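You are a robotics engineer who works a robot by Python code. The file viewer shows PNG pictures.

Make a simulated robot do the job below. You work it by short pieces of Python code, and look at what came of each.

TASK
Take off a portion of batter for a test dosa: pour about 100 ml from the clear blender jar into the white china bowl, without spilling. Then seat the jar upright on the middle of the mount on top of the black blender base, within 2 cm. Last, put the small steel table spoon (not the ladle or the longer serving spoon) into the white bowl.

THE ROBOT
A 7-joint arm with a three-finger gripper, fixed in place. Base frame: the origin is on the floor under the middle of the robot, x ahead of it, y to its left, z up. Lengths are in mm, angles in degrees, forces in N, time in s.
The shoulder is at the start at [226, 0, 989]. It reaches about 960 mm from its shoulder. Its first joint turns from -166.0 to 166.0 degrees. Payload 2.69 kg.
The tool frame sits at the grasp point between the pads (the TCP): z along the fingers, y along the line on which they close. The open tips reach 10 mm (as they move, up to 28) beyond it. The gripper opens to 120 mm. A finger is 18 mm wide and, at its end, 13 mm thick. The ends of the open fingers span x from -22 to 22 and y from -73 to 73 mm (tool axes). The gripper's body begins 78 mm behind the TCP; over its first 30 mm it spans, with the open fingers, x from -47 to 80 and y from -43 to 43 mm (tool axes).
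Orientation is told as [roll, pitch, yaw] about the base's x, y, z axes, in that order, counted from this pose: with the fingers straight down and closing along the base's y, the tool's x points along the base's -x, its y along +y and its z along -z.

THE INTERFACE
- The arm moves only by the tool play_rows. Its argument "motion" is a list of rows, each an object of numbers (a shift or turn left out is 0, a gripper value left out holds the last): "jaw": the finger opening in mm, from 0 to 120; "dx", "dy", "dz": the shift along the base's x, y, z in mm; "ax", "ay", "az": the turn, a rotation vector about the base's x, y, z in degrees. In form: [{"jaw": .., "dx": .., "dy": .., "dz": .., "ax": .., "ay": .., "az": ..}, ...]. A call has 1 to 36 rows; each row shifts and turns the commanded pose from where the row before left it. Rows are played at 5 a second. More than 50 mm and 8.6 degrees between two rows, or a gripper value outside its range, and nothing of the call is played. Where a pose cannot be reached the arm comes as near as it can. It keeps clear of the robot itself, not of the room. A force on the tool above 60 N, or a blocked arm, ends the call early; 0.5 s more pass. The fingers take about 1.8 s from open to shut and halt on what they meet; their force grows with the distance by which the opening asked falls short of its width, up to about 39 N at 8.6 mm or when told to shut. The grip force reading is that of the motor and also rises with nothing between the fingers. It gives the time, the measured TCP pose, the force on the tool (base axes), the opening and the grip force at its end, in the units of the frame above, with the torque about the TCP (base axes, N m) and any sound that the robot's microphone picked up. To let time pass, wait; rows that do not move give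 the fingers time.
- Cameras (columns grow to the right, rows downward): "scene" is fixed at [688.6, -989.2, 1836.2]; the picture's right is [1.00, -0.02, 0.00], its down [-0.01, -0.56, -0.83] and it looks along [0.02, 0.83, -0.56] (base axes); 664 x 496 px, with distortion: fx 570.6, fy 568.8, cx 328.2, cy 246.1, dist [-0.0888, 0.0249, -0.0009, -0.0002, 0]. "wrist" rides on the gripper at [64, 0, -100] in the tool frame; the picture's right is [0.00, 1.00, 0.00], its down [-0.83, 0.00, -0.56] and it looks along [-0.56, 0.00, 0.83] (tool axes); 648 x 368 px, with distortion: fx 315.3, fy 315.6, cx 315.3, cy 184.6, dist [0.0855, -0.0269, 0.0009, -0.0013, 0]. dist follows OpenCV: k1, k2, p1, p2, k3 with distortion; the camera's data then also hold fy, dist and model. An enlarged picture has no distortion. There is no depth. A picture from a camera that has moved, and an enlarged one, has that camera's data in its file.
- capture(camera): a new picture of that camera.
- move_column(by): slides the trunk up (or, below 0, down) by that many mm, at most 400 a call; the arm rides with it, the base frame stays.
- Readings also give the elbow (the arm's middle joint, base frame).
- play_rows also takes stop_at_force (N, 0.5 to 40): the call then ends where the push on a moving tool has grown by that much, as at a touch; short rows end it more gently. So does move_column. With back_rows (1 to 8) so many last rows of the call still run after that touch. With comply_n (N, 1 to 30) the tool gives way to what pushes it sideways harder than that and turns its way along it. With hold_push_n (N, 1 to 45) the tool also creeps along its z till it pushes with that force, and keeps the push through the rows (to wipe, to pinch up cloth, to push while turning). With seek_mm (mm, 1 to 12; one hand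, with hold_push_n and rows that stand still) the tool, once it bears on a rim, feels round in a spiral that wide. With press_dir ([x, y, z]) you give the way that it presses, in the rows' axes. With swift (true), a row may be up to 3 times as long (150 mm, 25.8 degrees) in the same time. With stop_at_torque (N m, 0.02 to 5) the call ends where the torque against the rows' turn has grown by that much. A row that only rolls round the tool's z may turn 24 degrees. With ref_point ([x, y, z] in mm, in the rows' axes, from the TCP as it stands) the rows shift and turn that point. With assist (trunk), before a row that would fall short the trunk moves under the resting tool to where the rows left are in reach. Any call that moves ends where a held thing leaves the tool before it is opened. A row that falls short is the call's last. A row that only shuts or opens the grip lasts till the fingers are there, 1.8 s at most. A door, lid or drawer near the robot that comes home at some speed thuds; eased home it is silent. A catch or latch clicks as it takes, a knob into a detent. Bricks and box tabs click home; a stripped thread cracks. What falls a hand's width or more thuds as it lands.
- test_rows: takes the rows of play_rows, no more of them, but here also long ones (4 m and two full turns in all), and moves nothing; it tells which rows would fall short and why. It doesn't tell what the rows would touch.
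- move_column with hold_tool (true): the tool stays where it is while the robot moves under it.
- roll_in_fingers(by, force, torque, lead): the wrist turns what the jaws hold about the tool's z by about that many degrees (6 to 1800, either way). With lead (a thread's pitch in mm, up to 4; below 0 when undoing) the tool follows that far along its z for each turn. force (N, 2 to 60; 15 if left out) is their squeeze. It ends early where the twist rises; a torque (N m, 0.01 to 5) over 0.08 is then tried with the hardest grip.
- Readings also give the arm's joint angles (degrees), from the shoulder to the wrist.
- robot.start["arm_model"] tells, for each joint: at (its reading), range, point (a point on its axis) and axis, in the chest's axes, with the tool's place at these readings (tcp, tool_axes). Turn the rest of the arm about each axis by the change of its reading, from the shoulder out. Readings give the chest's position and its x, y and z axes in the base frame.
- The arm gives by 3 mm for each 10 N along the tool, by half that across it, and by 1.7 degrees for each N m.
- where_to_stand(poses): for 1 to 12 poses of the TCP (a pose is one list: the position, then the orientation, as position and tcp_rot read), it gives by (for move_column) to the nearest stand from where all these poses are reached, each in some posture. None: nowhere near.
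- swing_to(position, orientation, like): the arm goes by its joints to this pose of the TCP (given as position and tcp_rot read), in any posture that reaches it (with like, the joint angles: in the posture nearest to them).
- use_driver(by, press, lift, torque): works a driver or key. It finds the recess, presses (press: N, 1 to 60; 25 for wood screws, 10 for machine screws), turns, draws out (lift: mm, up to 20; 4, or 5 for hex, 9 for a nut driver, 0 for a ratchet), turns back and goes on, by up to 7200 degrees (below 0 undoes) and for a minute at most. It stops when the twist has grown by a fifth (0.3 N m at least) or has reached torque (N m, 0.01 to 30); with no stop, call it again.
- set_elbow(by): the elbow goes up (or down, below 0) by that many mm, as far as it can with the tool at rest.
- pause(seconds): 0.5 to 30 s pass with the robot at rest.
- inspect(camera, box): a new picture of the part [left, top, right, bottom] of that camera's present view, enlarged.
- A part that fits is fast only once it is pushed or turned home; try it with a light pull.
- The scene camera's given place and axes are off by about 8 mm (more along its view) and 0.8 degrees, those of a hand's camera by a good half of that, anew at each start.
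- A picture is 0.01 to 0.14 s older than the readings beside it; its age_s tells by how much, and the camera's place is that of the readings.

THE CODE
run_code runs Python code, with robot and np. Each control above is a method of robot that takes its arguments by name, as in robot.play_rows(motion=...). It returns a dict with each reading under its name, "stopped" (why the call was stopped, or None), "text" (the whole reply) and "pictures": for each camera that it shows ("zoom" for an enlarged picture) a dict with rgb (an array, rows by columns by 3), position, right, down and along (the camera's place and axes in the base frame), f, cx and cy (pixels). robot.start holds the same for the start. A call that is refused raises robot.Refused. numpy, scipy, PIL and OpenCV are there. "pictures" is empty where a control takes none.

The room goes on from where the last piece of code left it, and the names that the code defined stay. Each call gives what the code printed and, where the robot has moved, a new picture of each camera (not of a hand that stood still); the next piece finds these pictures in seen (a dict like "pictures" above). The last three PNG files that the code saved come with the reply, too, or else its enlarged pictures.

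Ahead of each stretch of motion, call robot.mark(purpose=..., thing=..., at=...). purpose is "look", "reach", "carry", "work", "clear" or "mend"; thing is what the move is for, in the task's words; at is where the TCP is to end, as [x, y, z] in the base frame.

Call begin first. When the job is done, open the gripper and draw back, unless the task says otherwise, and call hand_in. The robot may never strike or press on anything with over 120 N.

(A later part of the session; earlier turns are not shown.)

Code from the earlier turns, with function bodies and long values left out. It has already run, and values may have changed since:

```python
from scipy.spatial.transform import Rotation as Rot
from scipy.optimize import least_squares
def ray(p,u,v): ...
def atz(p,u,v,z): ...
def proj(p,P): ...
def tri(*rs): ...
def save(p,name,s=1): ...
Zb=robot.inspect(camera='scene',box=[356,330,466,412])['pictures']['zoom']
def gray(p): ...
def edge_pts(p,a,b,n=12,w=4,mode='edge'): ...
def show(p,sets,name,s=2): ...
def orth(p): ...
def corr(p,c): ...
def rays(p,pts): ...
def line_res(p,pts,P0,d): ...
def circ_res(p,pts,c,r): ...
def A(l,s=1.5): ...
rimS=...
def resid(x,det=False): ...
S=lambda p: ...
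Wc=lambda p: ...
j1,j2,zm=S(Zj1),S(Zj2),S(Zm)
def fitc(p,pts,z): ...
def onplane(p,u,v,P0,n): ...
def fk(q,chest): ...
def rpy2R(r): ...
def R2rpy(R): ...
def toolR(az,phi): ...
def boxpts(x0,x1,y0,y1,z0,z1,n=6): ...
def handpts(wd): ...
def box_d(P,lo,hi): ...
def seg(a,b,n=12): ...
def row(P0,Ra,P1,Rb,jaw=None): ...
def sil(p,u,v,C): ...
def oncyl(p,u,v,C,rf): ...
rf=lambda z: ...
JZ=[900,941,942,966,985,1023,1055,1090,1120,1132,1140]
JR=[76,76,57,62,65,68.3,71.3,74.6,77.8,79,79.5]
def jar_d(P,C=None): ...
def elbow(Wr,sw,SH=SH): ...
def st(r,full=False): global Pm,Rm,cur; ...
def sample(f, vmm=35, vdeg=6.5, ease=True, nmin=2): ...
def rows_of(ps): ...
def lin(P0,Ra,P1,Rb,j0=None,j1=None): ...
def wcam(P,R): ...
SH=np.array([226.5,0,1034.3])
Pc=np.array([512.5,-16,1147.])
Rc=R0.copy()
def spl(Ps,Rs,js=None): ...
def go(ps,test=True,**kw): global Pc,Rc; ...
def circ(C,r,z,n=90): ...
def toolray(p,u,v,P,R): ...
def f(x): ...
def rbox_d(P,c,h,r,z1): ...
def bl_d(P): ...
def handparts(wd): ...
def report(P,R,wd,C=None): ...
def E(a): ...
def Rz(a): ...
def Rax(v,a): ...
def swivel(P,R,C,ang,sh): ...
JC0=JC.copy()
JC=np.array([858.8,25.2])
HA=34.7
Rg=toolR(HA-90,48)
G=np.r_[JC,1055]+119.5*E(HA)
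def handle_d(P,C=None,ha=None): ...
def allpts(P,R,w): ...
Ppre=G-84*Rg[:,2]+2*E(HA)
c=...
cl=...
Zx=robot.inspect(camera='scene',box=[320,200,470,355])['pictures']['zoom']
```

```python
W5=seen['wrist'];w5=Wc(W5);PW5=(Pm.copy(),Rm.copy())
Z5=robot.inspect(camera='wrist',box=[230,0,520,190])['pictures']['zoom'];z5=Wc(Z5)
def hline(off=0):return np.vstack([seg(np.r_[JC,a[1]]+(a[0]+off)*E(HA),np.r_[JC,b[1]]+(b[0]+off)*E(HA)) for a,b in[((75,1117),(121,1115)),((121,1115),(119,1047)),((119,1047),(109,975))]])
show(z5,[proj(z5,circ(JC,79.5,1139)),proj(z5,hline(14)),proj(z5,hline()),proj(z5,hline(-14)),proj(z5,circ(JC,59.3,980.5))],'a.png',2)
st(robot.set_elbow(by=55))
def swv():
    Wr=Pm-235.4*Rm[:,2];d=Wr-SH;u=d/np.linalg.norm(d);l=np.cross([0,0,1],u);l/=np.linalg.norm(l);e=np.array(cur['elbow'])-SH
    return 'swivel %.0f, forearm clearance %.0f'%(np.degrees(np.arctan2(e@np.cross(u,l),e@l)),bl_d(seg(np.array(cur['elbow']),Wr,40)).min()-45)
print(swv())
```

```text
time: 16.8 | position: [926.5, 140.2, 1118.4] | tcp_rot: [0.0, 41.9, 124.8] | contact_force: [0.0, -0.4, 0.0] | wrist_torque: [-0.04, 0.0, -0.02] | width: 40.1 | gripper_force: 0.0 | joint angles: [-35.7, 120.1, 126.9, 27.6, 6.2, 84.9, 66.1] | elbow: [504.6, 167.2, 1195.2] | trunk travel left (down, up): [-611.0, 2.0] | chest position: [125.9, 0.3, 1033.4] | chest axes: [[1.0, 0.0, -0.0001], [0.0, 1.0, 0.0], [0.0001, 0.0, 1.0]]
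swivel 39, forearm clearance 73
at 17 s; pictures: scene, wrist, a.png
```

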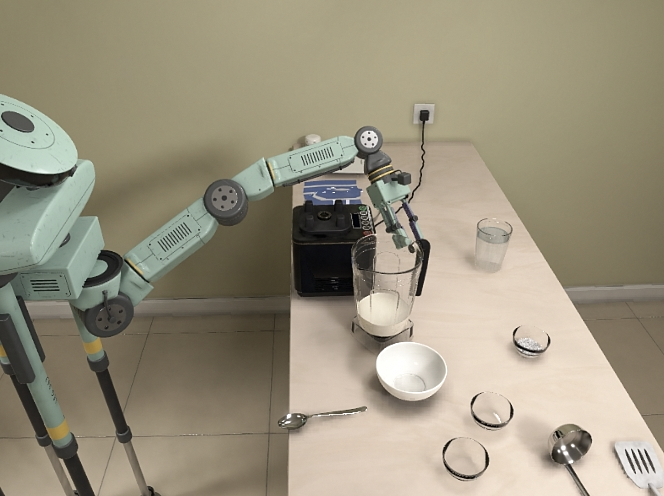

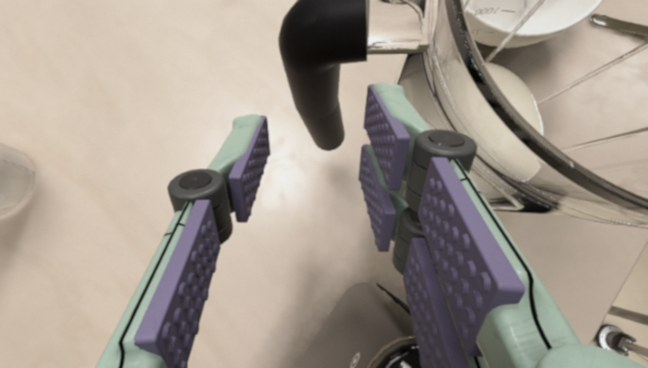

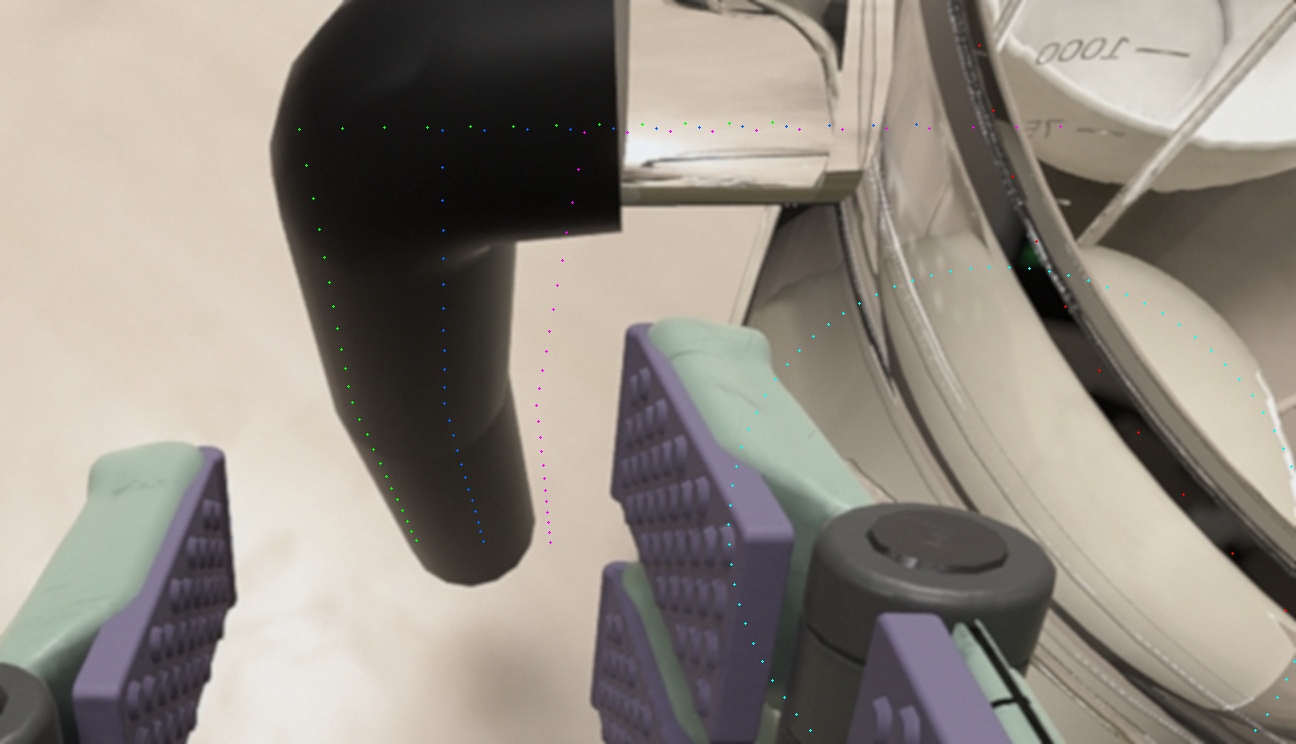

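```python
JC=JC+2.5*E(HA)[:2];G=np.r_[JC,1057]+119.5*E(HA);Pg=G-6*Rg[:,2]
go(sample(lin(Pc,Rc,G-35*Rg[:,2],Rg),vmm=14));print(swv())
if cur['elbow'][2]>1160 and np.linalg.norm(cur['contact_force'])<3:
    go(sample(lin(Pc,Rc,Pg,Rg),vmm=10));print(swv())
Zx=robot.inspect(camera='scene',box=[320,200,470,355])['pictures']['zoom'];save(Zx,'a.png',1.5)
```

```text
time: 18.4 | position: [946.4, 113.6, 1083.4] | tcp_rot: [-0.1, 42.1, 124.9] | contact_force: [0.4, 0.7, -0.4] | wrist_torque: [0.01, -0.01, -0.03] | width: 40.1 | gripper_force: 0.1 | joint angles: [-35.9, 117.2, 119.6, 32.5, 14.1, 78.9, 63.7] | elbow: [512.7, 166.7, 1182.6] | joints allow a turn about the tool's z of: [110.0, -240.0] | trunk travel left (down, up): [-611.0, 2.0] | chest position: [126.1, -0.1, 1034.5] | chest axes: [[1.0, 0.0, 0.0], [0.0, 1.0, 0.0], [0.0, 0.0, 1.0]]
cmd [ 945.77  113.91 1083.01] [  0.   42.  124.7] err [ 0.63 -0.31  0.39] [-0.04 -0.12  0.27]
swivel 36, forearm clearance 48
time: 19.8 | position: [957.4, 98.8, 1062.6] | tcp_rot: [0.0, 42.0, 124.9] | contact_force: [0.6, 0.0, 1.2] | wrist_torque: [-0.04, 0.03, 0.0] | width: 40.1 | gripper_force: 0.0 | joint angles: [-35.7, 114.5, 114.5, 34.1, 20.2, 76.3, 61.8] | elbow: [515.8, 164.9, 1169.2] | joints allow a turn about the tool's z of: [110.0, -240.0] | trunk travel left (down, up): [-611.0, 2.0] | chest position: [126.1, -0.1, 1034.5] | chest axes: [[1.0, 0.0, 0.0001], [0.0, 1.0, 0.0], [-0.0001, 0.0, 1.0]]
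cmd [ 956.82   97.95 1061.46] [  0.   42.  124.7] err [0.58 0.85 1.14] [0.  0.  0.2]
swivel 31, forearm clearance 32
at 20 s; pictures: scene, wrist, a.png
```

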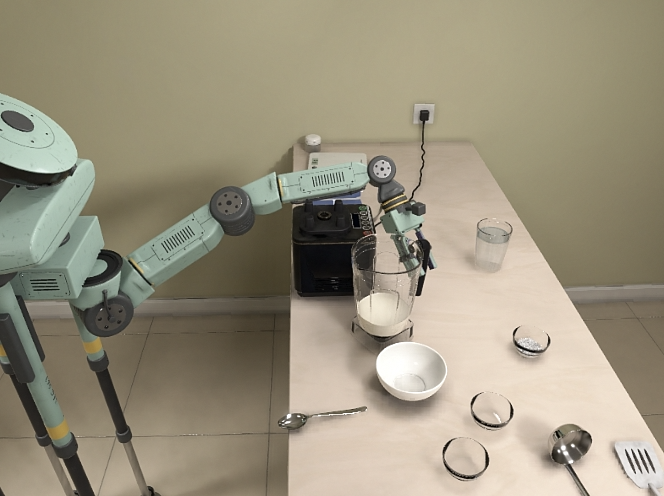

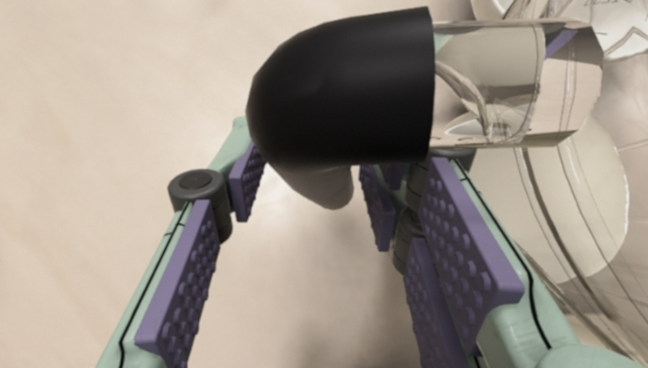

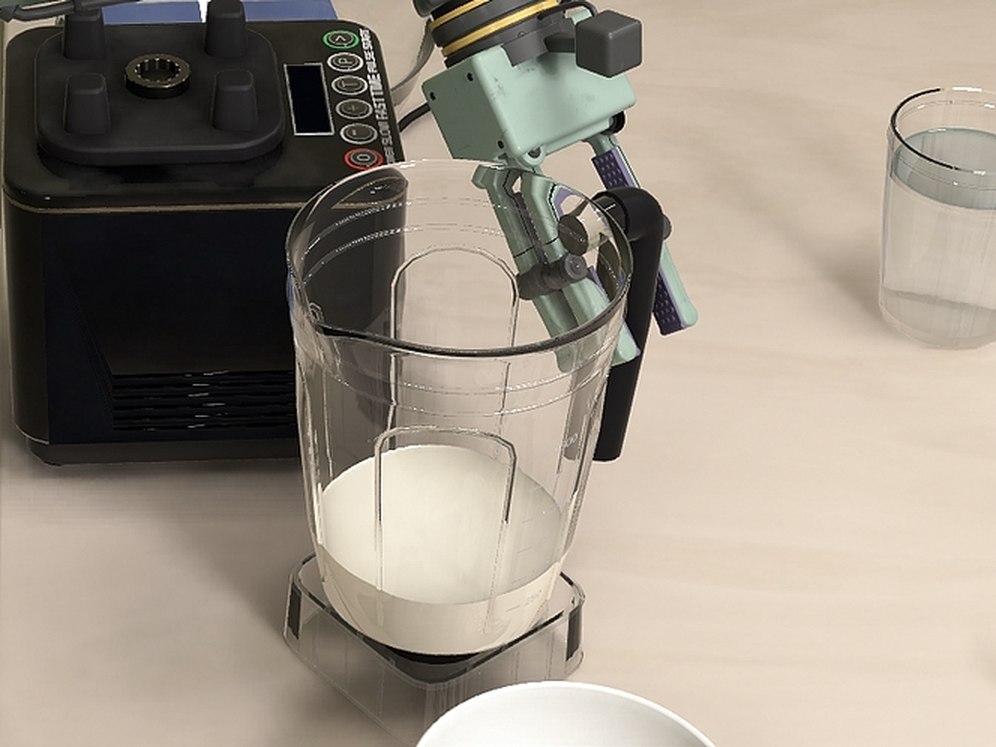

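```python
r=st(robot.pause(seconds=3));print(r.keys());F0=np.array(r['mean force'])
st(robot.play_rows(motion=[{'jaw':0}]))
ZG0=robot.inspect(camera='scene',box=[320,200,470,355])['pictures']['zoom'];save(ZG0,'a.png',1.5)
```

```text
time: 22.8 | position: [957.4, 98.9, 1062.7] | tcp_rot: [0.0, 42.0, 124.9] | contact_force: [-0.6, -0.7, -0.5] | mean force: [0.03, -0.12, 0.03] | wrist_torque: [-0.03, -0.01, 0.01] | width: 40.1 | gripper_force: 0.0 | joint angles: [-35.7, 114.5, 114.5, 34.2, 20.1, 76.3, 61.8] | elbow: [515.4, 167.1, 1170.1] | trunk travel left (down, up): [-611.0, 2.0] | chest position: [126.1, -0.1, 1034.5] | chest axes: [[1.0, 0.0, 0.0], [0.0, 1.0, 0.0], [0.0, 0.0, 1.0]]
dict_keys(['stopped', 'text', 'time', 'position', 'tcp_rot', 'contact_force', 'mean force', 'wrist_torque', 'width', 'gripper_force', 'joint angles', 'elbow', 'trunk travel left (down, up)', 'chest position', 'chest axes', 'pictures'])
time: 23.8 | position: [955.7, 97.5, 1063.8] | tcp_rot: [1.8, 42.2, 126.2] | contact_force: [3.8, -0.4, 2.4] | mean force: [0.23, 0.03, 0.58] | wrist_torque: [-0.4, 0.63, 0.08] | width: 29.0 | gripper_force: 39.4 | joint angles: [-34.9, 114.0, 114.6, 32.1, 19.9, 78.1, 61.3] | elbow: [520.0, 165.8, 1163.5] | joints allow a turn about the tool's z of: [110.0, -240.0] | trunk travel left (down, up): [-611.0, 2.0] | chest position: [126.2, -0.0, 1034.5] | chest axes: [[1.0, 0.0, -0.0001], [0.0, 1.0, -0.0001], [0.0001, 0.0001, 1.0]]
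at 24 s; pictures: scene, wrist, a.png
```

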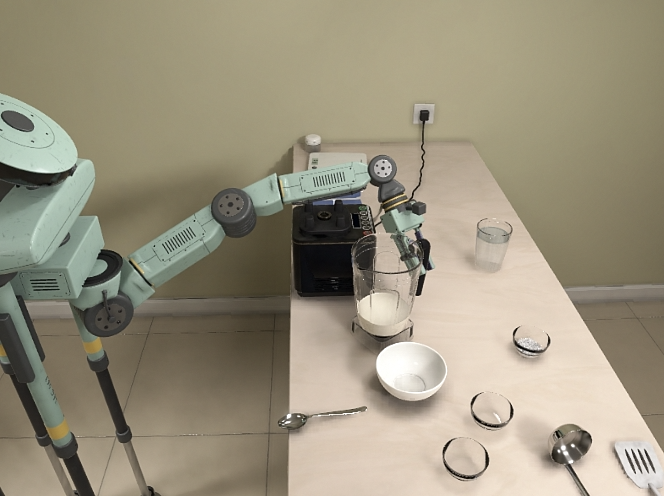

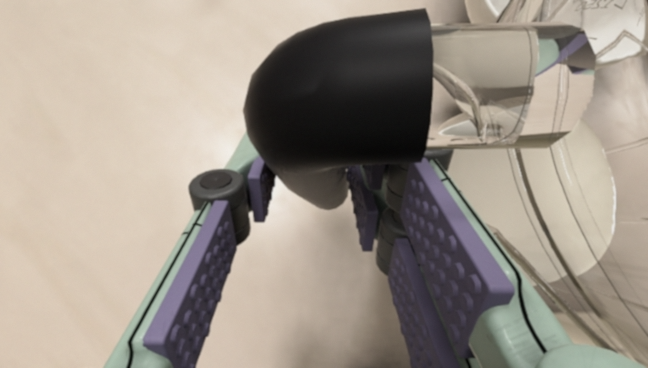

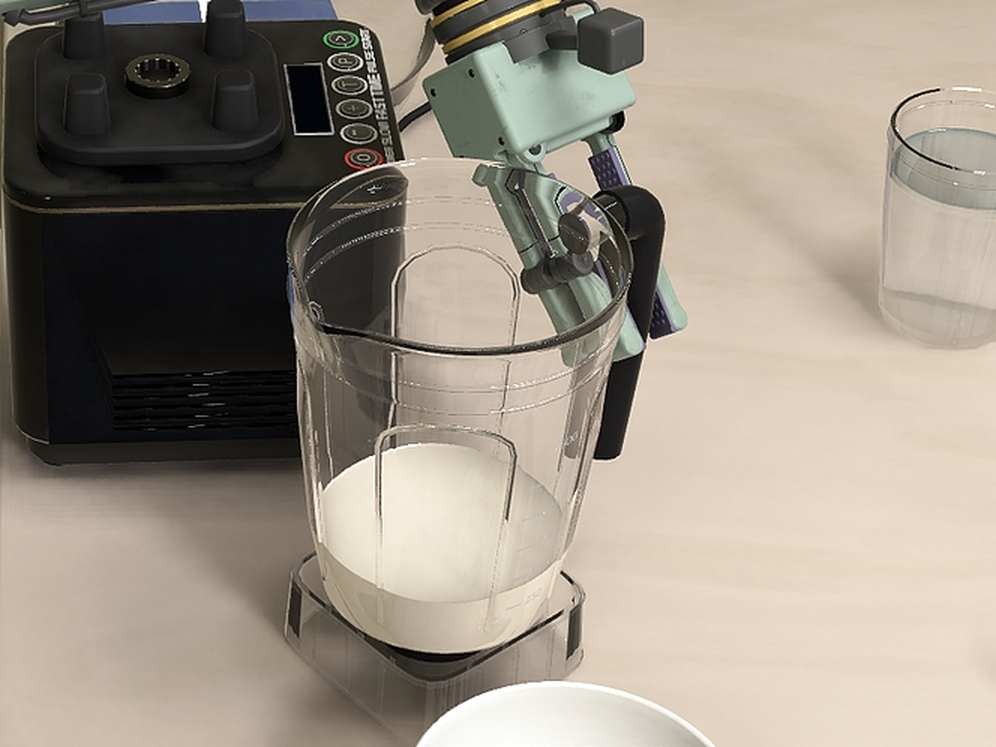

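```python
WG0=seen['wrist'];PG0=(Pm.copy(),Rm.copy())
robot.mark(purpose='carry',thing='blender jar (to the white bowl)',at=[975,60,1130])
go(sample(lin(Pc,Rc,Pc+[-2,0,25],Rax(E(HA+90),4)@Rc),vmm=6))
print(swv())
r=st(robot.pause(seconds=3))
ZG1=robot.inspect(camera='scene',box=[320,200,470,355])['pictures']['zoom'];save(ZG1,'a.png',1.5)
```

```text
NOT PLAYED would fall short: row 7 (row 7: the arm is stretched; short by 3.0 mm and 0.0 degrees; no clear posture reaches the last pose from here; it does with the tool turned by [7.0, -9.0, 10.0] degrees about the base axes; with assist the robot looks for a place from which the rows are in reach)
swivel 27, forearm clearance 28
time: 26.8 | position: [955.7, 97.6, 1063.8] | tcp_rot: [1.8, 42.1, 126.3] | contact_force: [3.2, 1.2, 2.8] | mean force: [3.49, 0.93, 2.53] | wrist_torque: [-0.41, 0.64, 0.0] | width: 29.0 | gripper_force: 38.7 | joint angles: [-34.8, 113.9, 114.6, 32.0, 19.9, 78.2, 61.3] | elbow: [520.0, 165.8, 1163.5] | trunk travel left (down, up): [-611.0, 2.0] | chest position: [126.2, -0.0, 1034.5] | chest axes: [[1.0, 0.0, -0.0001], [0.0, 1.0, -0.0001], [0.0001, 0.0001, 1.0]]
at 27 s; pictures: scene, wrist, a.png
```

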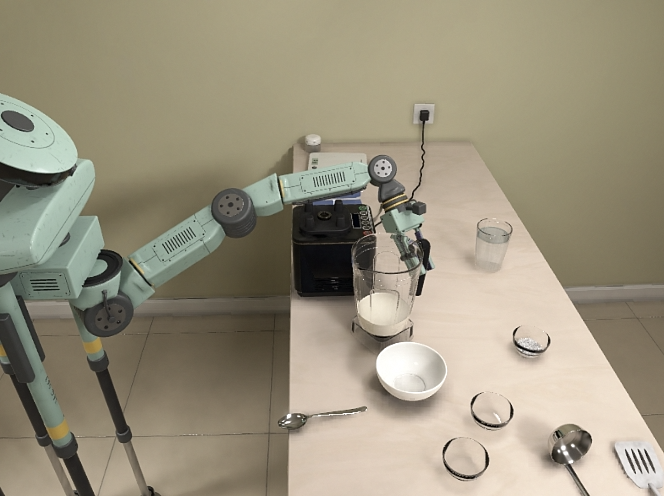

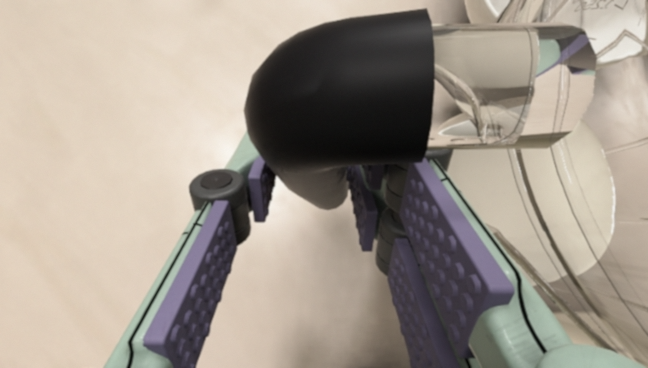

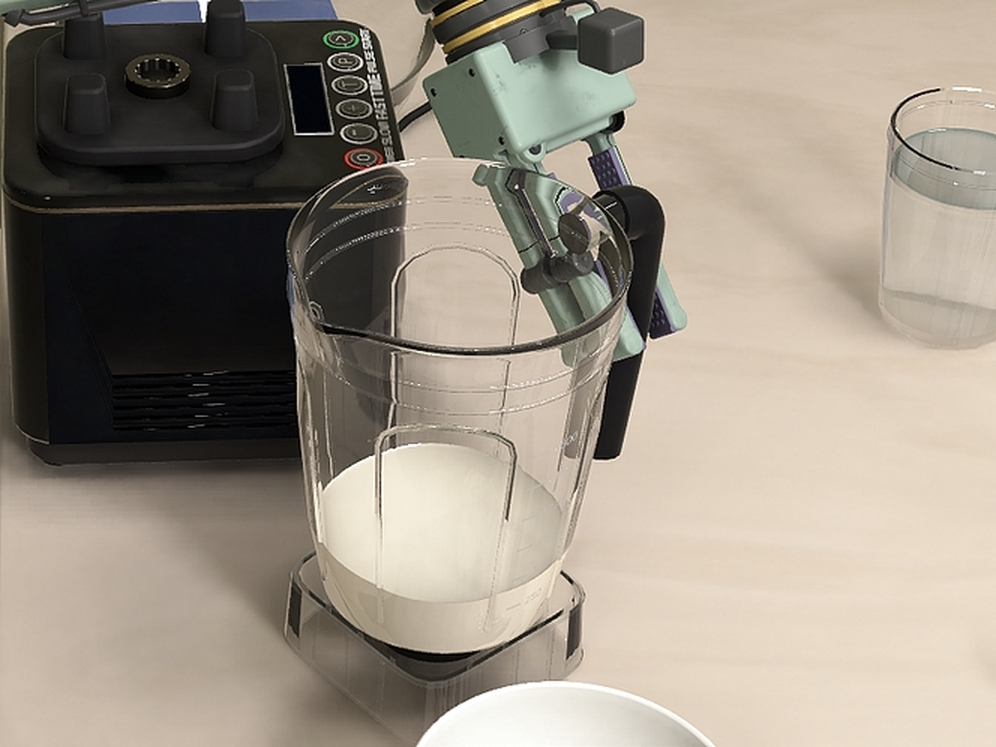

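```python
C3=np.r_[JC,0];Pa,Ra=Pc.copy(),Pc.copy();Ra=Rc.copy()
f=lambda s:(C3+Rz(7*s*s)@(Pa-C3)+[0,0,28*s],Rz(7*s*s)@Rax(E(HA+90),4*min(1,s*1.6))@Ra,None)
if go(sample(f,vmm=7)):
    print(swv())
    r=st(robot.pause(seconds=3))
    ZG1=robot.inspect(camera='scene',box=[320,200,470,355])['pictures']['zoom'];save(ZG1,'a.png',1.5)
```

```text
time: 28.8 | position: [950.9, 108.4, 1089.8] | tcp_rot: [4.0, 42.0, 134.4] | contact_force: [0.0, 0.1, -12.3] | wrist_torque: [0.89, -0.92, 0.05] | width: 28.2 | gripper_force: 38.6 | joint angles: [-37.9, 117.6, 114.2, 36.3, 19.7, 75.5, 53.7] | elbow: [502.6, 173.5, 1187.7] | joints allow a turn about the tool's z of: [120.0, -230.0] | trunk travel left (down, up): [-611.0, 2.0] | chest position: [125.8, 0.6, 1033.7] | chest axes: [[1.0, 0.0, -0.0012], [0.0, 1.0, 0.0], [0.0012, 0.0, 1.0]]
cmd [ 947.41  109.12 1089.46] [  5.38  41.87 135.29] err [ 3.49 -0.72  0.34] [ 0.63 -0.81  0.03]
swivel 32, forearm clearance 55
time: 31.8 | position: [951.3, 110.2, 1089.8] | tcp_rot: [5.1, 41.9, 135.1] | contact_force: [0.3, 0.1, -11.8] | mean force: [-0.25, 0.01, -12.08] | wrist_torque: [0.86, -0.92, -0.02] | width: 28.2 | gripper_force: 38.3 | joint angles: [-36.8, 116.9, 114.3, 33.8, 19.7, 77.4, 53.7] | elbow: [506.7, 169.6, 1186.9] | trunk travel left (down, up): [-611.0, 2.0] | chest position: [125.8, 0.6, 1033.7] | chest axes: [[1.0, 0.0, -0.0012], [0.0, 1.0, -0.0001], [0.0012, 0.0001, 1.0]]
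at 32 s; pictures: scene, wrist, a.png
```

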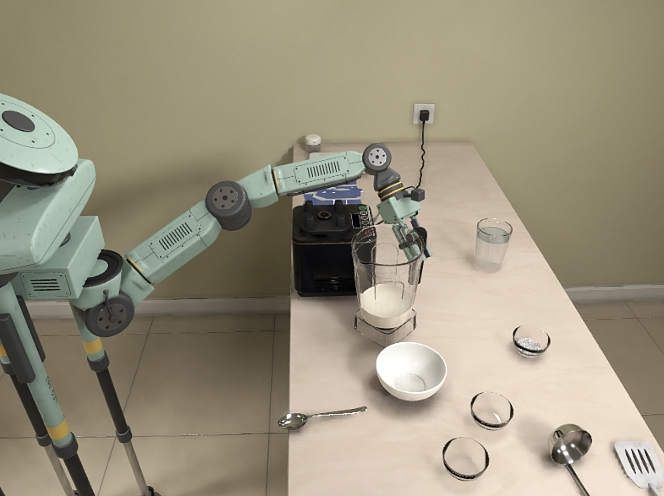

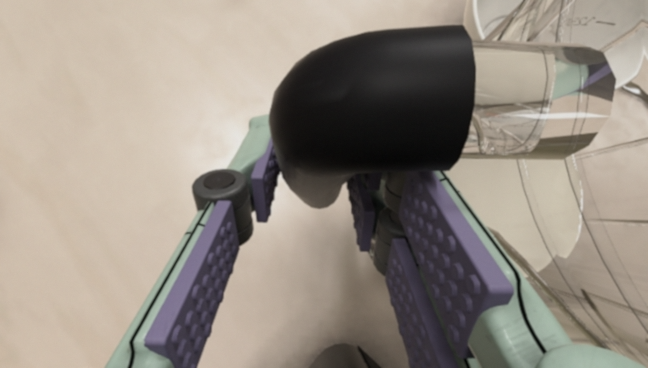

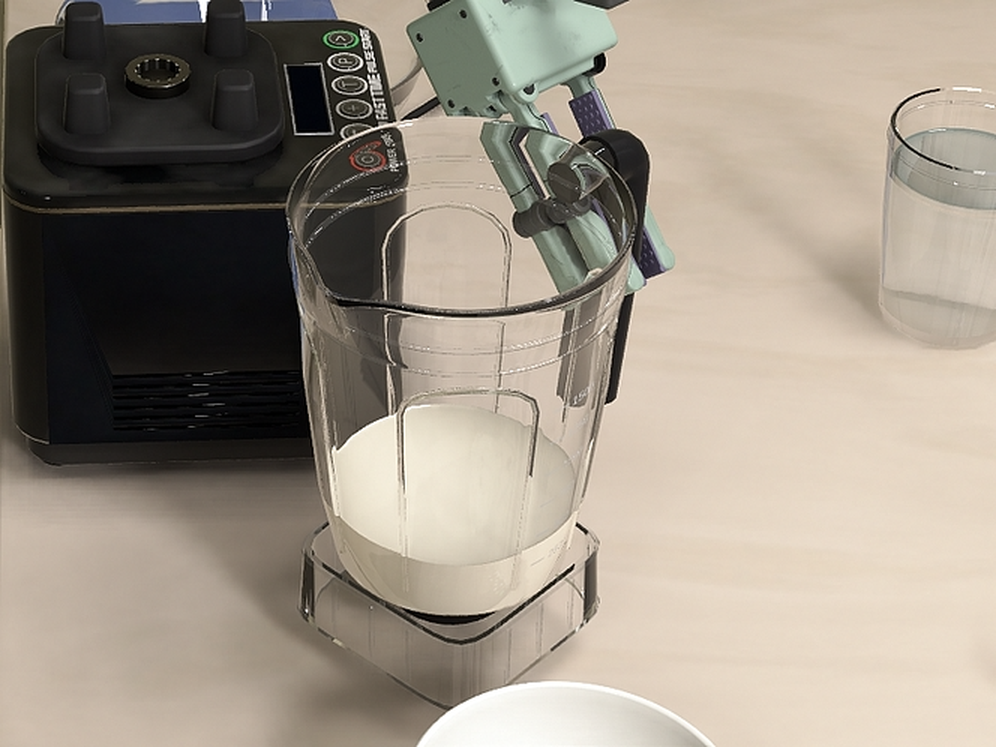

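```python
WG1=seen['wrist'];PG1=(Pm.copy(),Rm.copy())
ZF1=robot.inspect(camera='scene',box=[332,272,442,354])['pictures']['zoom'];save(ZF1,'a.png',1.5)
ZT1=robot.inspect(camera='scene',box=[335,212,445,294])['pictures']['zoom'];save(ZT1,'b.png',1.5)
```

```text
at 32 s; pictures: a.png, b.png
```

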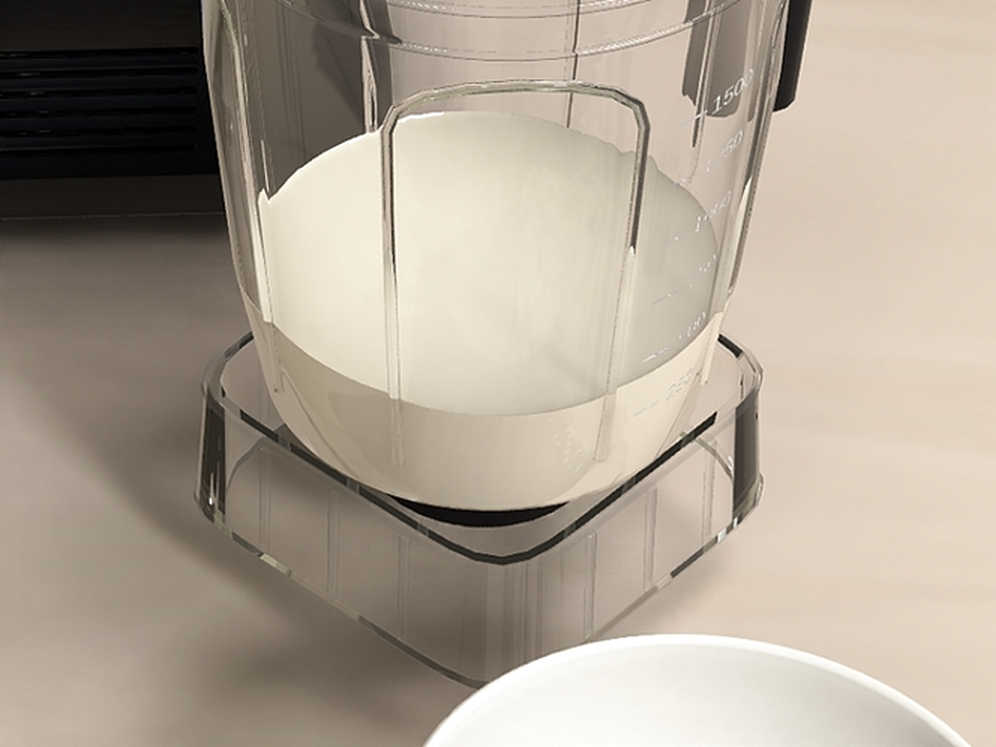

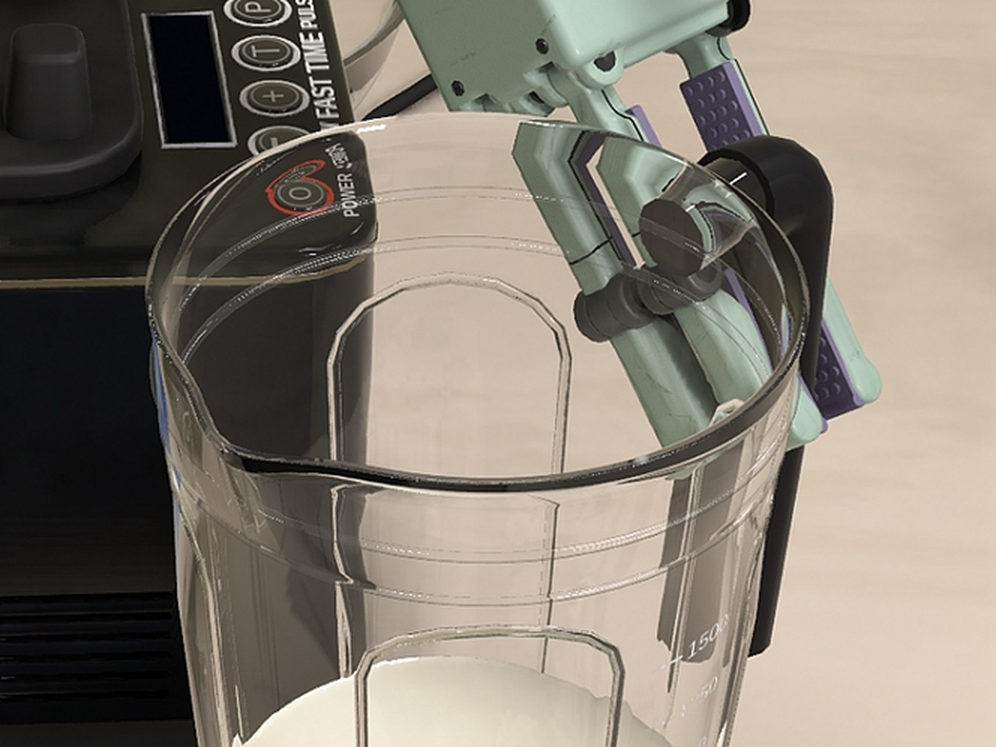

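```python
def rsq(a,r,z,n=12):
    P=[]
    for k,(sx,sy) in enumerate([(1,1),(-1,1),(-1,-1),(1,-1)]):
        t=np.radians(np.linspace(0,90,n)+90*k);P.append(np.c_[sx*(a-r)+r*np.cos(t),sy*(a-r)+r*np.sin(t),np.full(n,z)])
    P=np.vstack(P);return np.r_[P,P[:1]]
def dense(P,k=6):return np.vstack([seg(a,b,max(2,int(np.linalg.norm(b-a)/3))) for a,b in zip(P,P[1:])])
def cdist(p,curve,pts):
    U=proj(p,curve);a=U[:-1];d=U[1:]-a;out=[]
    for q in pts:
        t=np.clip(((q-a)*d).sum(1)/np.maximum((d*d).sum(1),1e-9),0,1);e=q-(a+t[:,None]*d);n=np.hypot(*e.T);i=n.argmin();out.append(n[i]*np.sign(d[i,0]*e[i,1]-d[i,1]*e[i,0]))
    return np.array(out)
def pose6(x):return np.array(x[:3]),Rz(x[5])@Rot.from_euler('xy',x[3:5],degrees=True).as_matrix()
def X(pose,P):return np.atleast_2d(P)@pose[1].T+pose[0]
def cyl(r,a,z):return r*E(a)+[0,0,z]
zf,zt=S(ZF1),S(ZT1)
fb0=A([(180,436),(215,515),(255,600),(290,655),(330,668),(380,665),(440,653),(690,596),(697,575)])
ft0=A([(295,525),(320,545),(360,548),(420,541),(520,521),(620,501),(672,484)])
fb1=A([(195,495),(210,520),(260,557),(300,581),(365,625),(440,672),(465,686),(620,620),(680,575),(725,540),(755,510),(763,488)])
ft1=A([(240,420),(300,461),(370,503),(440,546),(480,562),(510,564),(545,552),(600,514),(660,465),(712,425)])
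rim1=A([(146,300),(160,240),(215,178),(290,138),(380,116),(470,112),(560,121),(650,143),(750,200),(800,265),(810,310),(795,375),(750,425),(680,465),(600,486),(520,492),(440,490)])
feat=[((447,483),(601,461)),((266,415),(400,464)),((594,455),(704,385)),((497,446),(647,408)),((502,394),(657,356)),((531,163),(699,115))]
wr=lambda z:np.interp(z+900,JZ[2:],JR[2:])
def f(x):
    p0=pose6([x[0],x[1],900,0,0,x[2]]);p1=pose6(x[3:9]);ab,rb,at,rt,h,rr,hr,sr,sz=x[9:18];F=x[18:].reshape(-1,2)
    r=[cdist(j2,X(p0,rsq(ab,rb,0)),fb0),cdist(j2,X(p0,rsq(at,rt,h)),ft0),cdist(zf,X(p1,rsq(ab,rb,0)),fb1),cdist(zf,X(p1,rsq(at,rt,h)),ft1),
       cdist(j1,X(p0,circ([0,0],rr,hr)),rimS),cdist(zt,X(p1,circ([0,0],rr,hr)),rim1),(x[:2]-JC0)/.5,
       proj(j1,X(p0,[-sr,0,sz]))[0]-A((91,277)),(proj(zt,X(p1,[-sr,0,sz]))[0]-A((226,460)))/2,
       (X(p1,[119.5,0,156])[0]-(PG1[0]+6*PG1[1][:,2]))/1.]
    for (a,b),(an,z) in zip(feat,F):
        q=cyl(wr(z),an,z);r+=[proj(j2,X(p0,q))[0]-A(a),proj(zf,X(p1,q))[0]-A(b)]
    return np.concatenate(r)
s=least_squares(f,np.r_[JC0,13.7,870,35,922,0,-3,42,60,16,56,14,38,79.5,239.4,89,241,-112,60,-160,60,-70,60,-99,73,-99,92,-99,171],loss='soft_l1',f_scale=2)
print(s.x[:3],s.x[3:9],s.x[9:18],s.x[18:],np.sqrt((s.fun**2).mean()))
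JM=s.x[9:18].copy();JF=s.x[18:].reshape(-1,2).copy();p1=pose6(s.x[3:9])
print('grasp pt in jar',p1[1].T@(PG1[0]+6*PG1[1][:,2]-p1[0]))
REL=(PG1[1].T@(p1[0]-PG1[0]),PG1[1].T@p1[1])
def jarcurves(pose):
    ab,rb,at,rt,h,rr,hr,sr,sz=JM
    return [X(pose,c) for c in(dense(rsq(ab,rb,0)),dense(rsq(at,rt,h)),circ([0,0],rr,hr),np.array([[-sr,0,sz]]),dense(np.array([[75,0,217],[121,0,215],[119,0,147],[109,0,75.]])))]
g=S(ZG1);show(g,[proj(g,c) for c in jarcurves(p1)],'a.png',1.5)
```

```text
[864.47  42.05  12.55] [866.57  30.75 923.15  -0.18  -2.3   41.76] [ 59.23  20.18  55.    19.87  38.01  79.33 238.3   89.6  242.22] [-109.21   58.19 -158.79   59.44  -70.34   57.83  -98.48   72.6   -98.81   91.96  -97.81  171.55] 1.4196614288528229
grasp pt in jar [122.23  -1.68 157.43]
at 32 s; pictures: a.png
```

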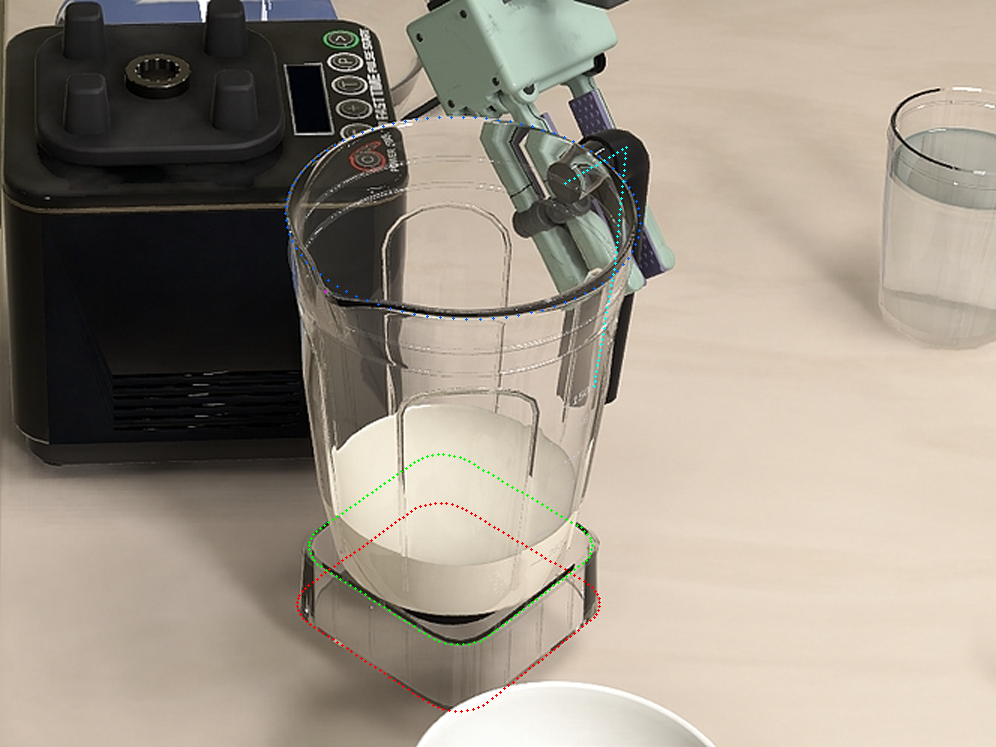

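```python
lb=A([(270,455),(330,490),(400,508),(490,513),(560,500),(610,470)])
s=least_squares(lambda x:circ_res(j2,lb,[864.4,41.5,x[0]],x[1]),[945,52]);print('liq bottom',s.x,s.fun)
zb=S(Zb);BC=np.array([897.7,-148.7])
bb=A([(336,490),(350,445),(400,405),(460,394),(520,404),(580,440),(615,485),(622,525)])
s=least_squares(lambda x:circ_res(zb,bb,[*BC,x[0]],x[1]),[906,35]);print('bowl floor',s.x,s.fun)
bs=A([(186,385),(200,440),(235,505),(290,562),(360,606),(440,633),(520,640),(600,628),(680,592),(745,538),(790,470)])
def bowl_env(z):
    return min(np.linalg.norm(atz(zb,u,v,z)[:2]-BC) for u,v in bs)
print([(z,round(bowl_env(z),1)) for z in range(905,967,5)])
gx,gy,gz=np.meshgrid(np.arange(-89,80,1.5),np.arange(-78,79,1.5),np.arange(44,242,1.5),indexing='ij')
def jar_vox(z0=46):
    ri=np.interp(gz,[z0,z0+6,66,80,123,155,190,220,238],[51,54,57.5,59.5,64,67,70.5,73.5,75.5])
    m=(np.hypot(gx,gy)<ri)&(gz>z0)&(gz<239);return np.c_[gx[m],gy[m],gz[m]]
V=jar_vox();dv=1.5**3/1000
print('V0',(V[:,2]<80.5).sum()*dv)
LIP=np.array([-87.5,0,241.5])
def keep(t,head=0):
    n=np.array([np.sin(np.radians(t)),0,np.cos(np.radians(t))]);return ((V-LIP)@n<head).sum()*dv
print([(t,round(keep(t)),round(keep(t,8))) for t in range(58,82,2)])
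```

```text
liq bottom [946.32  58.72] [ 0.74  0.46 -0.55 -0.19  0.44 -0.89]
bowl floor [908.18  34.27] [-0.17 -0.15  0.32  0.31  0.04 -0.73 -0.04  0.43]
[(905, np.float64(40.6)), (910, np.float64(45.0)), (915, np.float64(49.3)), (920, np.float64(53.6)), (925, np.float64(57.9)), (930, np.float64(61.9)), (935, np.float64(65.0)), (940, np.float64(67.9)), (945, np.float64(70.0)), (950, np.float64(72.0)), (955, np.float64(72.8)), (960, np.float64(73.9)), (965, np.float64(75.3))]
V0 345.51225
[(58, 706, 884), (60, 607, 780), (62, 513, 679), (64, 425, 582), (66, 343, 489), (68, 267, 403), (70, 198, 322), (72, 137, 247), (74, 85, 179), (76, 44, 120), (78, 14, 69), (80, 0, 28)]
at 32 s; pictures: none, as the robot has not moved
```

```python
TIP=np.array([-89.6,0,242.2])
def jarR(h,t,roll=0):return Rz(h)@Rot.from_euler('xy',[roll,-t],degrees=True).as_matrix()
def tool_for(Rj,pt_world,pt_jar=TIP,rel=None):
    rel=REL if rel is None else rel
    Pj=np.array(pt_world)-Rj@pt_jar;R=Rj@rel[1].T;return Pj-R@rel[0],R
def jar_of(P,R,rel=None):
    rel=REL if rel is None else rel
    return P+R@rel[0],R@rel[1]
JPTS=np.vstack([dense(rsq(59.5,20,0)),dense(rsq(56,20,38))]+[circ([0,0],wr(z),z,48) for z in range(45,240,8)]+[TIP[None]]+[circ([r,0],14,z,12) for r,z in[(109,75),(114,110),(119,147),(121,180),(121,215)]])
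def bowl_d(P):
    r=np.hypot(*(P[:,:2]-BC).T);dr=r-np.interp(P[:,2],[900,915,930,945,967],[40,50,62,70,75]);dz=P[:,2]-967
    return np.where(dz>0,np.hypot(np.maximum(dr,0),dz),dr)
def jrep(P,R):
    J=X(jar_of(P,R),JPTS);Wr=P-235.4*R[:,2]
    return f"tcp{P.round()} lip{X(jar_of(P,R),TIP)[0].round()} L{np.linalg.norm(Wr-SH):.0f} ctr {J[:,2].min()-900:.0f} bowl {bowl_d(J).min():.0f} bl {bl_d(J).min():.0f} hand {bl_d(allpts(P,R,28)).min():.0f} arm {[round(float(bl_d(seg(elbow(Wr,s,SH),Wr,40)).min()-45)) for s in(-20,0,30)]}"
j0=jar_of(Pc,Rc);L0=X(j0,TIP)[0];HP=68
Lend=np.r_[BC,1033]+27*E(HP)
rv=Rot.from_matrix(jarR(41.8,2.3).T@j0[1]).as_rotvec()
def fp(s):
    t=2.3+(57-2.3)*s;h=41.8+(HP-41.8)*(1-(1-s)**1.6);Rj=jarR(h,t)@Rot.from_rotvec(rv*(1-s)).as_matrix()
    L=L0+(Lend-L0)*s;L[2]=X(j0,JPTS)[:,2].min()+5*s-((JPTS-TIP)@Rj.T)[:,2].min()
    return (*tool_for(Rj,L),None)
a=sample(fp,vmm=12,vdeg=3.5)
for P,R,_ in a[::2]+a[-1:]:print(jrep(P,R))
print(len(a),robot.test_rows(motion=rows_of(a)+[row(a[-1][0],a[-1][1],*tool_for(jarR(HP,78),np.r_[Lend[:2],995]))])['text'])
```

```text
tcp[ 947.  109. 1089.] lip[ 788.  -36. 1162.] L706 ctr 21 bowl 39 bl 55 hand 38 arm [17, 33, 54]
tcp[ 950.  113. 1098.] lip[ 795.  -40. 1160.] L700 ctr 21 bowl 40 bl 52 hand 45 arm [24, 42, 66]
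tcp[ 955.  118. 1114.] lip[ 807.  -49. 1154.] L688 ctr 22 bowl 48 bl 50 hand 58 arm [35, 57, 85]
tcp[ 958.  121. 1129.] lip[ 819.  -58. 1146.] L675 ctr 22 bowl 61 bl 51 hand 70 arm [45, 70, 101]
tcp[ 959.  120. 1141.] lip[ 832.  -68. 1136.] L661 ctr 23 bowl 71 bl 54 hand 81 arm [52, 79, 114]
tcp[ 960.  116. 1152.] lip[ 845.  -77. 1123.] L647 ctr 23 bowl 76 bl 58 hand 90 arm [56, 86, 125]
tcp[ 961.  108. 1160.] lip[ 858.  -87. 1107.] L634 ctr 24 bowl 78 bl 63 hand 99 arm [59, 91, 134]
tcp[ 963.   96. 1166.] lip[ 872.  -97. 1089.] L622 ctr 24 bowl 74 bl 69 hand 109 arm [57, 93, 142]
tcp[ 966.   79. 1169.] lip[ 886. -108. 1068.] L612 ctr 25 bowl 66 bl 78 hand 120 arm [47, 94, 147]
tcp[ 971.   58. 1168.] lip[ 901. -119. 1044.] L605 ctr 26 bowl 53 bl 89 hand 134 arm [38, 84, 151]
tcp[ 974.   47. 1167.] lip[ 908. -124. 1033.] L603 ctr 26 bowl 46 bl 96 hand 142 arm [34, 78, 149]
tcp[ 974.   47. 1167.] lip[ 908. -124. 1033.] L603 ctr 26 bowl 46 bl 96 hand 142 arm [34, 78, 149]
21 every row is in reach
at 32 s; pictures: scene, wrist
```

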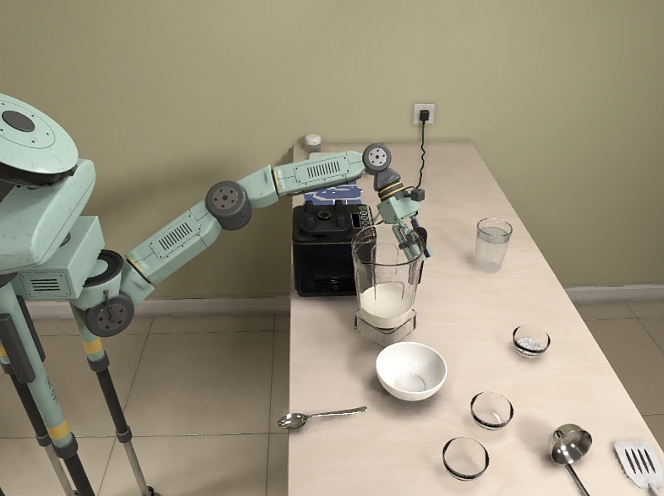

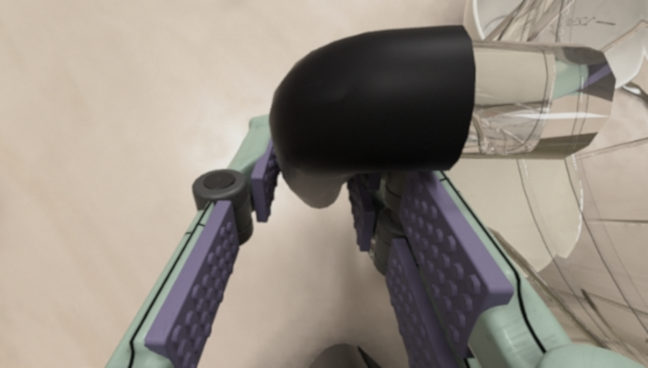

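```python
robot.mark(purpose='carry',thing='blender jar (spout over the white bowl)',at=a[-1][0].round().tolist())
def look(box=[350,285,490,405],name='a.png',ov=False):
    z=robot.inspect(camera='scene',box=box)['pictures']['zoom'];g=S(z)
    if ov:show(g,[proj(g,c) for c in jarcurves(jar_of(Pm,Rm))],name,1.5)
    else:save(z,name,1.5)
    return g
if go(a):
    print(swv());st(robot.pause(seconds=4))
    gP0=look([345,255,505,405],'a.png',True);gP0b=look([360,285,480,375],'b.png')
```

```text
time: 36.3 | position: [975.6, 45.4, 1166.3] | tcp_rot: [-58.1, 25.2, 123.4] | contact_force: [0.5, 0.1, -12.1] | wrist_torque: [0.16, 0.0, 0.0] | width: 28.2 | gripper_force: 39.0 | joint angles: [-41.4, 121.6, 90.2, 77.8, 113.3, 64.6, -5.7] | elbow: [482.0, 175.0, 1223.2] | joints allow a turn about the tool's z of: [170.0, -190.0] | trunk travel left (down, up): [-611.0, 2.0] | chest position: [125.9, 0.6, 1033.6] | chest axes: [[1.0, 0.0, -0.0013], [0.0, 1.0, 0.0], [0.0013, 0.0, 1.0]]
cmd [ 974.21   46.88 1166.91] [-58.78  24.84 123.2 ] err [ 1.39 -1.48 -0.61] [-0.64  0.32 -0.08]
swivel 21, forearm clearance 131
time: 40.4 | position: [976.0, 45.7, 1166.3] | tcp_rot: [-58.6, 24.7, 123.0] | contact_force: [-0.3, 0.3, -12.3] | mean force: [0.04, 0.04, -12.12] | wrist_torque: [0.12, 0.04, 0.0] | width: 28.2 | gripper_force: 38.5 | joint angles: [-41.3, 121.7, 90.5, 77.8, 113.7, 64.5, -5.7] | elbow: [482.0, 175.0, 1223.2] | trunk travel left (down, up): [-611.0, 2.0] | chest position: [125.9, 0.6, 1033.5] | chest axes: [[1.0, 0.0, -0.0013], [0.0, 1.0, -0.0001], [0.0013, 0.0001, 1.0]]
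at 40 s; pictures: scene, wrist, a.png, b.png
```

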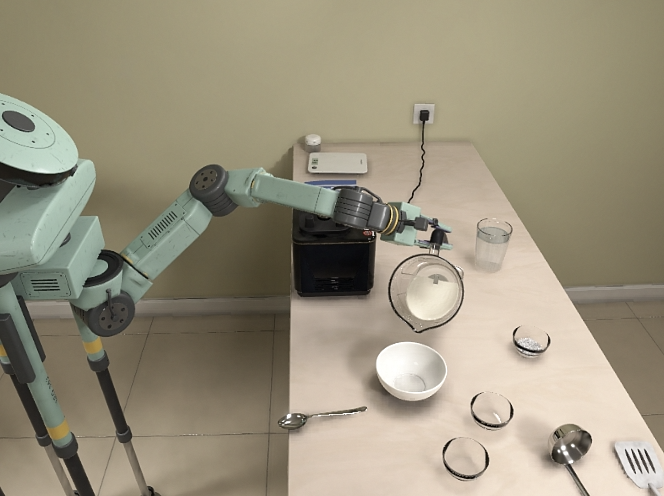

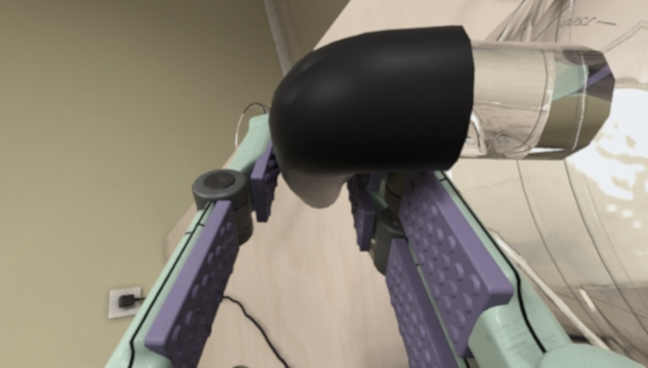

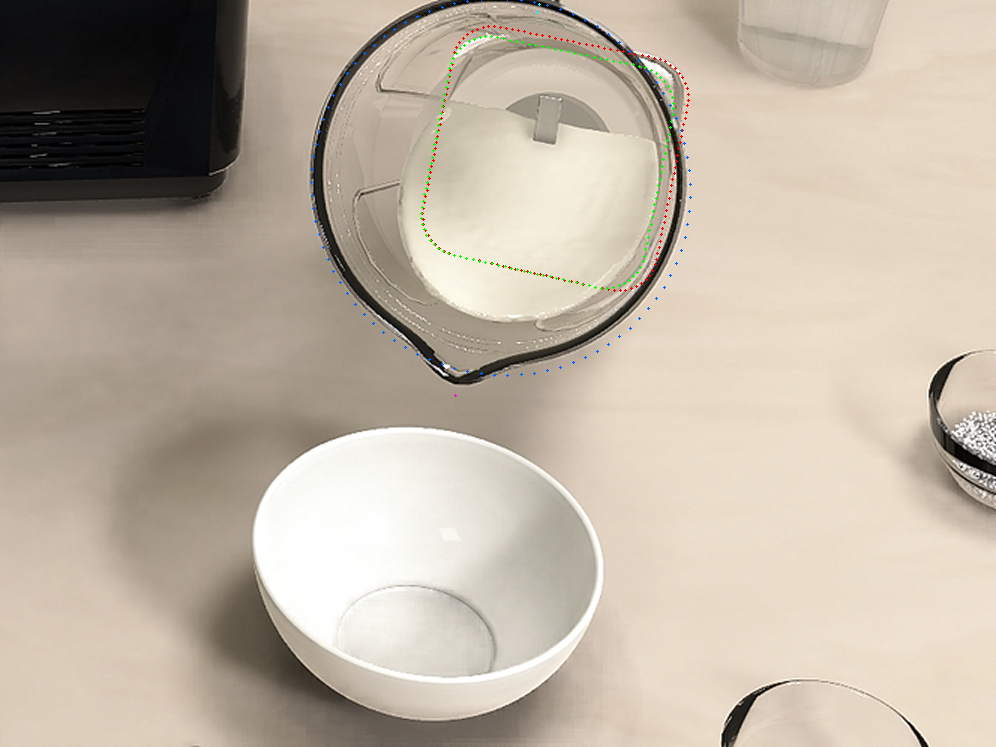

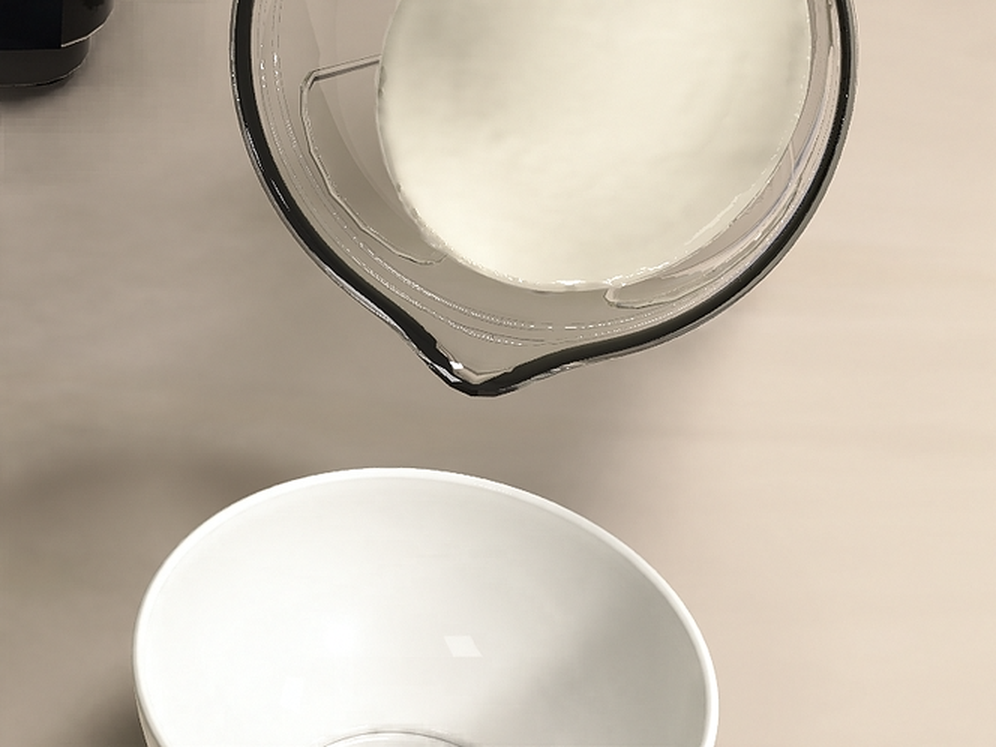

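```python
Wfull=12.10;tcur=57
def lipat(t):return np.r_[BC,np.interp(t,[57,64,67,70,80],[Lend[2],1006,997,993,992])]+np.interp(t,[57,64],[27,20])*E(HP)
Lend=X(jar_of(Pc,Rc),TIP)[0]
def tilt(t1,vdeg=1.5,hold=0,test=False):
    global tcur
    t0=tcur;f=lambda s:(*tool_for(jarR(HP,t0+(t1-t0)*s),lipat(t0+(t1-t0)*s)),None)
    ps=sample(f,vmm=12,vdeg=vdeg,ease=abs(t1-t0)>2*vdeg,nmin=1);ps+=ps[-1:]*hold
    r=go(ps,test=test);tcur=t1
    print('tilt meas',np.degrees(np.arccos(jar_of(Pm,Rm)[1][2,2])).round(2));return r
robot.mark(purpose='work',thing='pour batter from the blender jar into the white bowl',at=tool_for(jarR(HP,70),lipat(70))[0].round().tolist())
tilt(64,hold=6,test=True)
gP=look([360,310,480,402],'a.png')
```

```text
time: 43.8 | position: [964.6, 23.8, 1161.8] | tcp_rot: [-64.7, 20.7, 121.1] | contact_force: [-1.0, -0.2, -12.7] | mean force: [-0.12, -0.28, -12.21] | wrist_torque: [-0.06, 0.09, 0.01] | width: 28.2 | gripper_force: 38.8 | joint angles: [-39.7, 113.9, 82.4, 83.5, 129.2, 74.9, -5.0] | elbow: [501.5, 184.1, 1184.8] | joints allow a turn about the tool's z of: [180.0, -190.0] | trunk travel left (down, up): [-611.0, 2.0] | chest position: [125.9, 0.6, 1033.2] | chest axes: [[1.0, 0.0, -0.0013], [0.0, 1.0, 0.0], [0.0013, 0.0, 1.0]]
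cmd [ 964.95   23.95 1161.61] [-64.93  20.72 120.81] err [-0.35 -0.15  0.19] [-0.09  0.19  0.21]
tilt meas 63.84
at 44 s; pictures: scene, wrist, a.png
```

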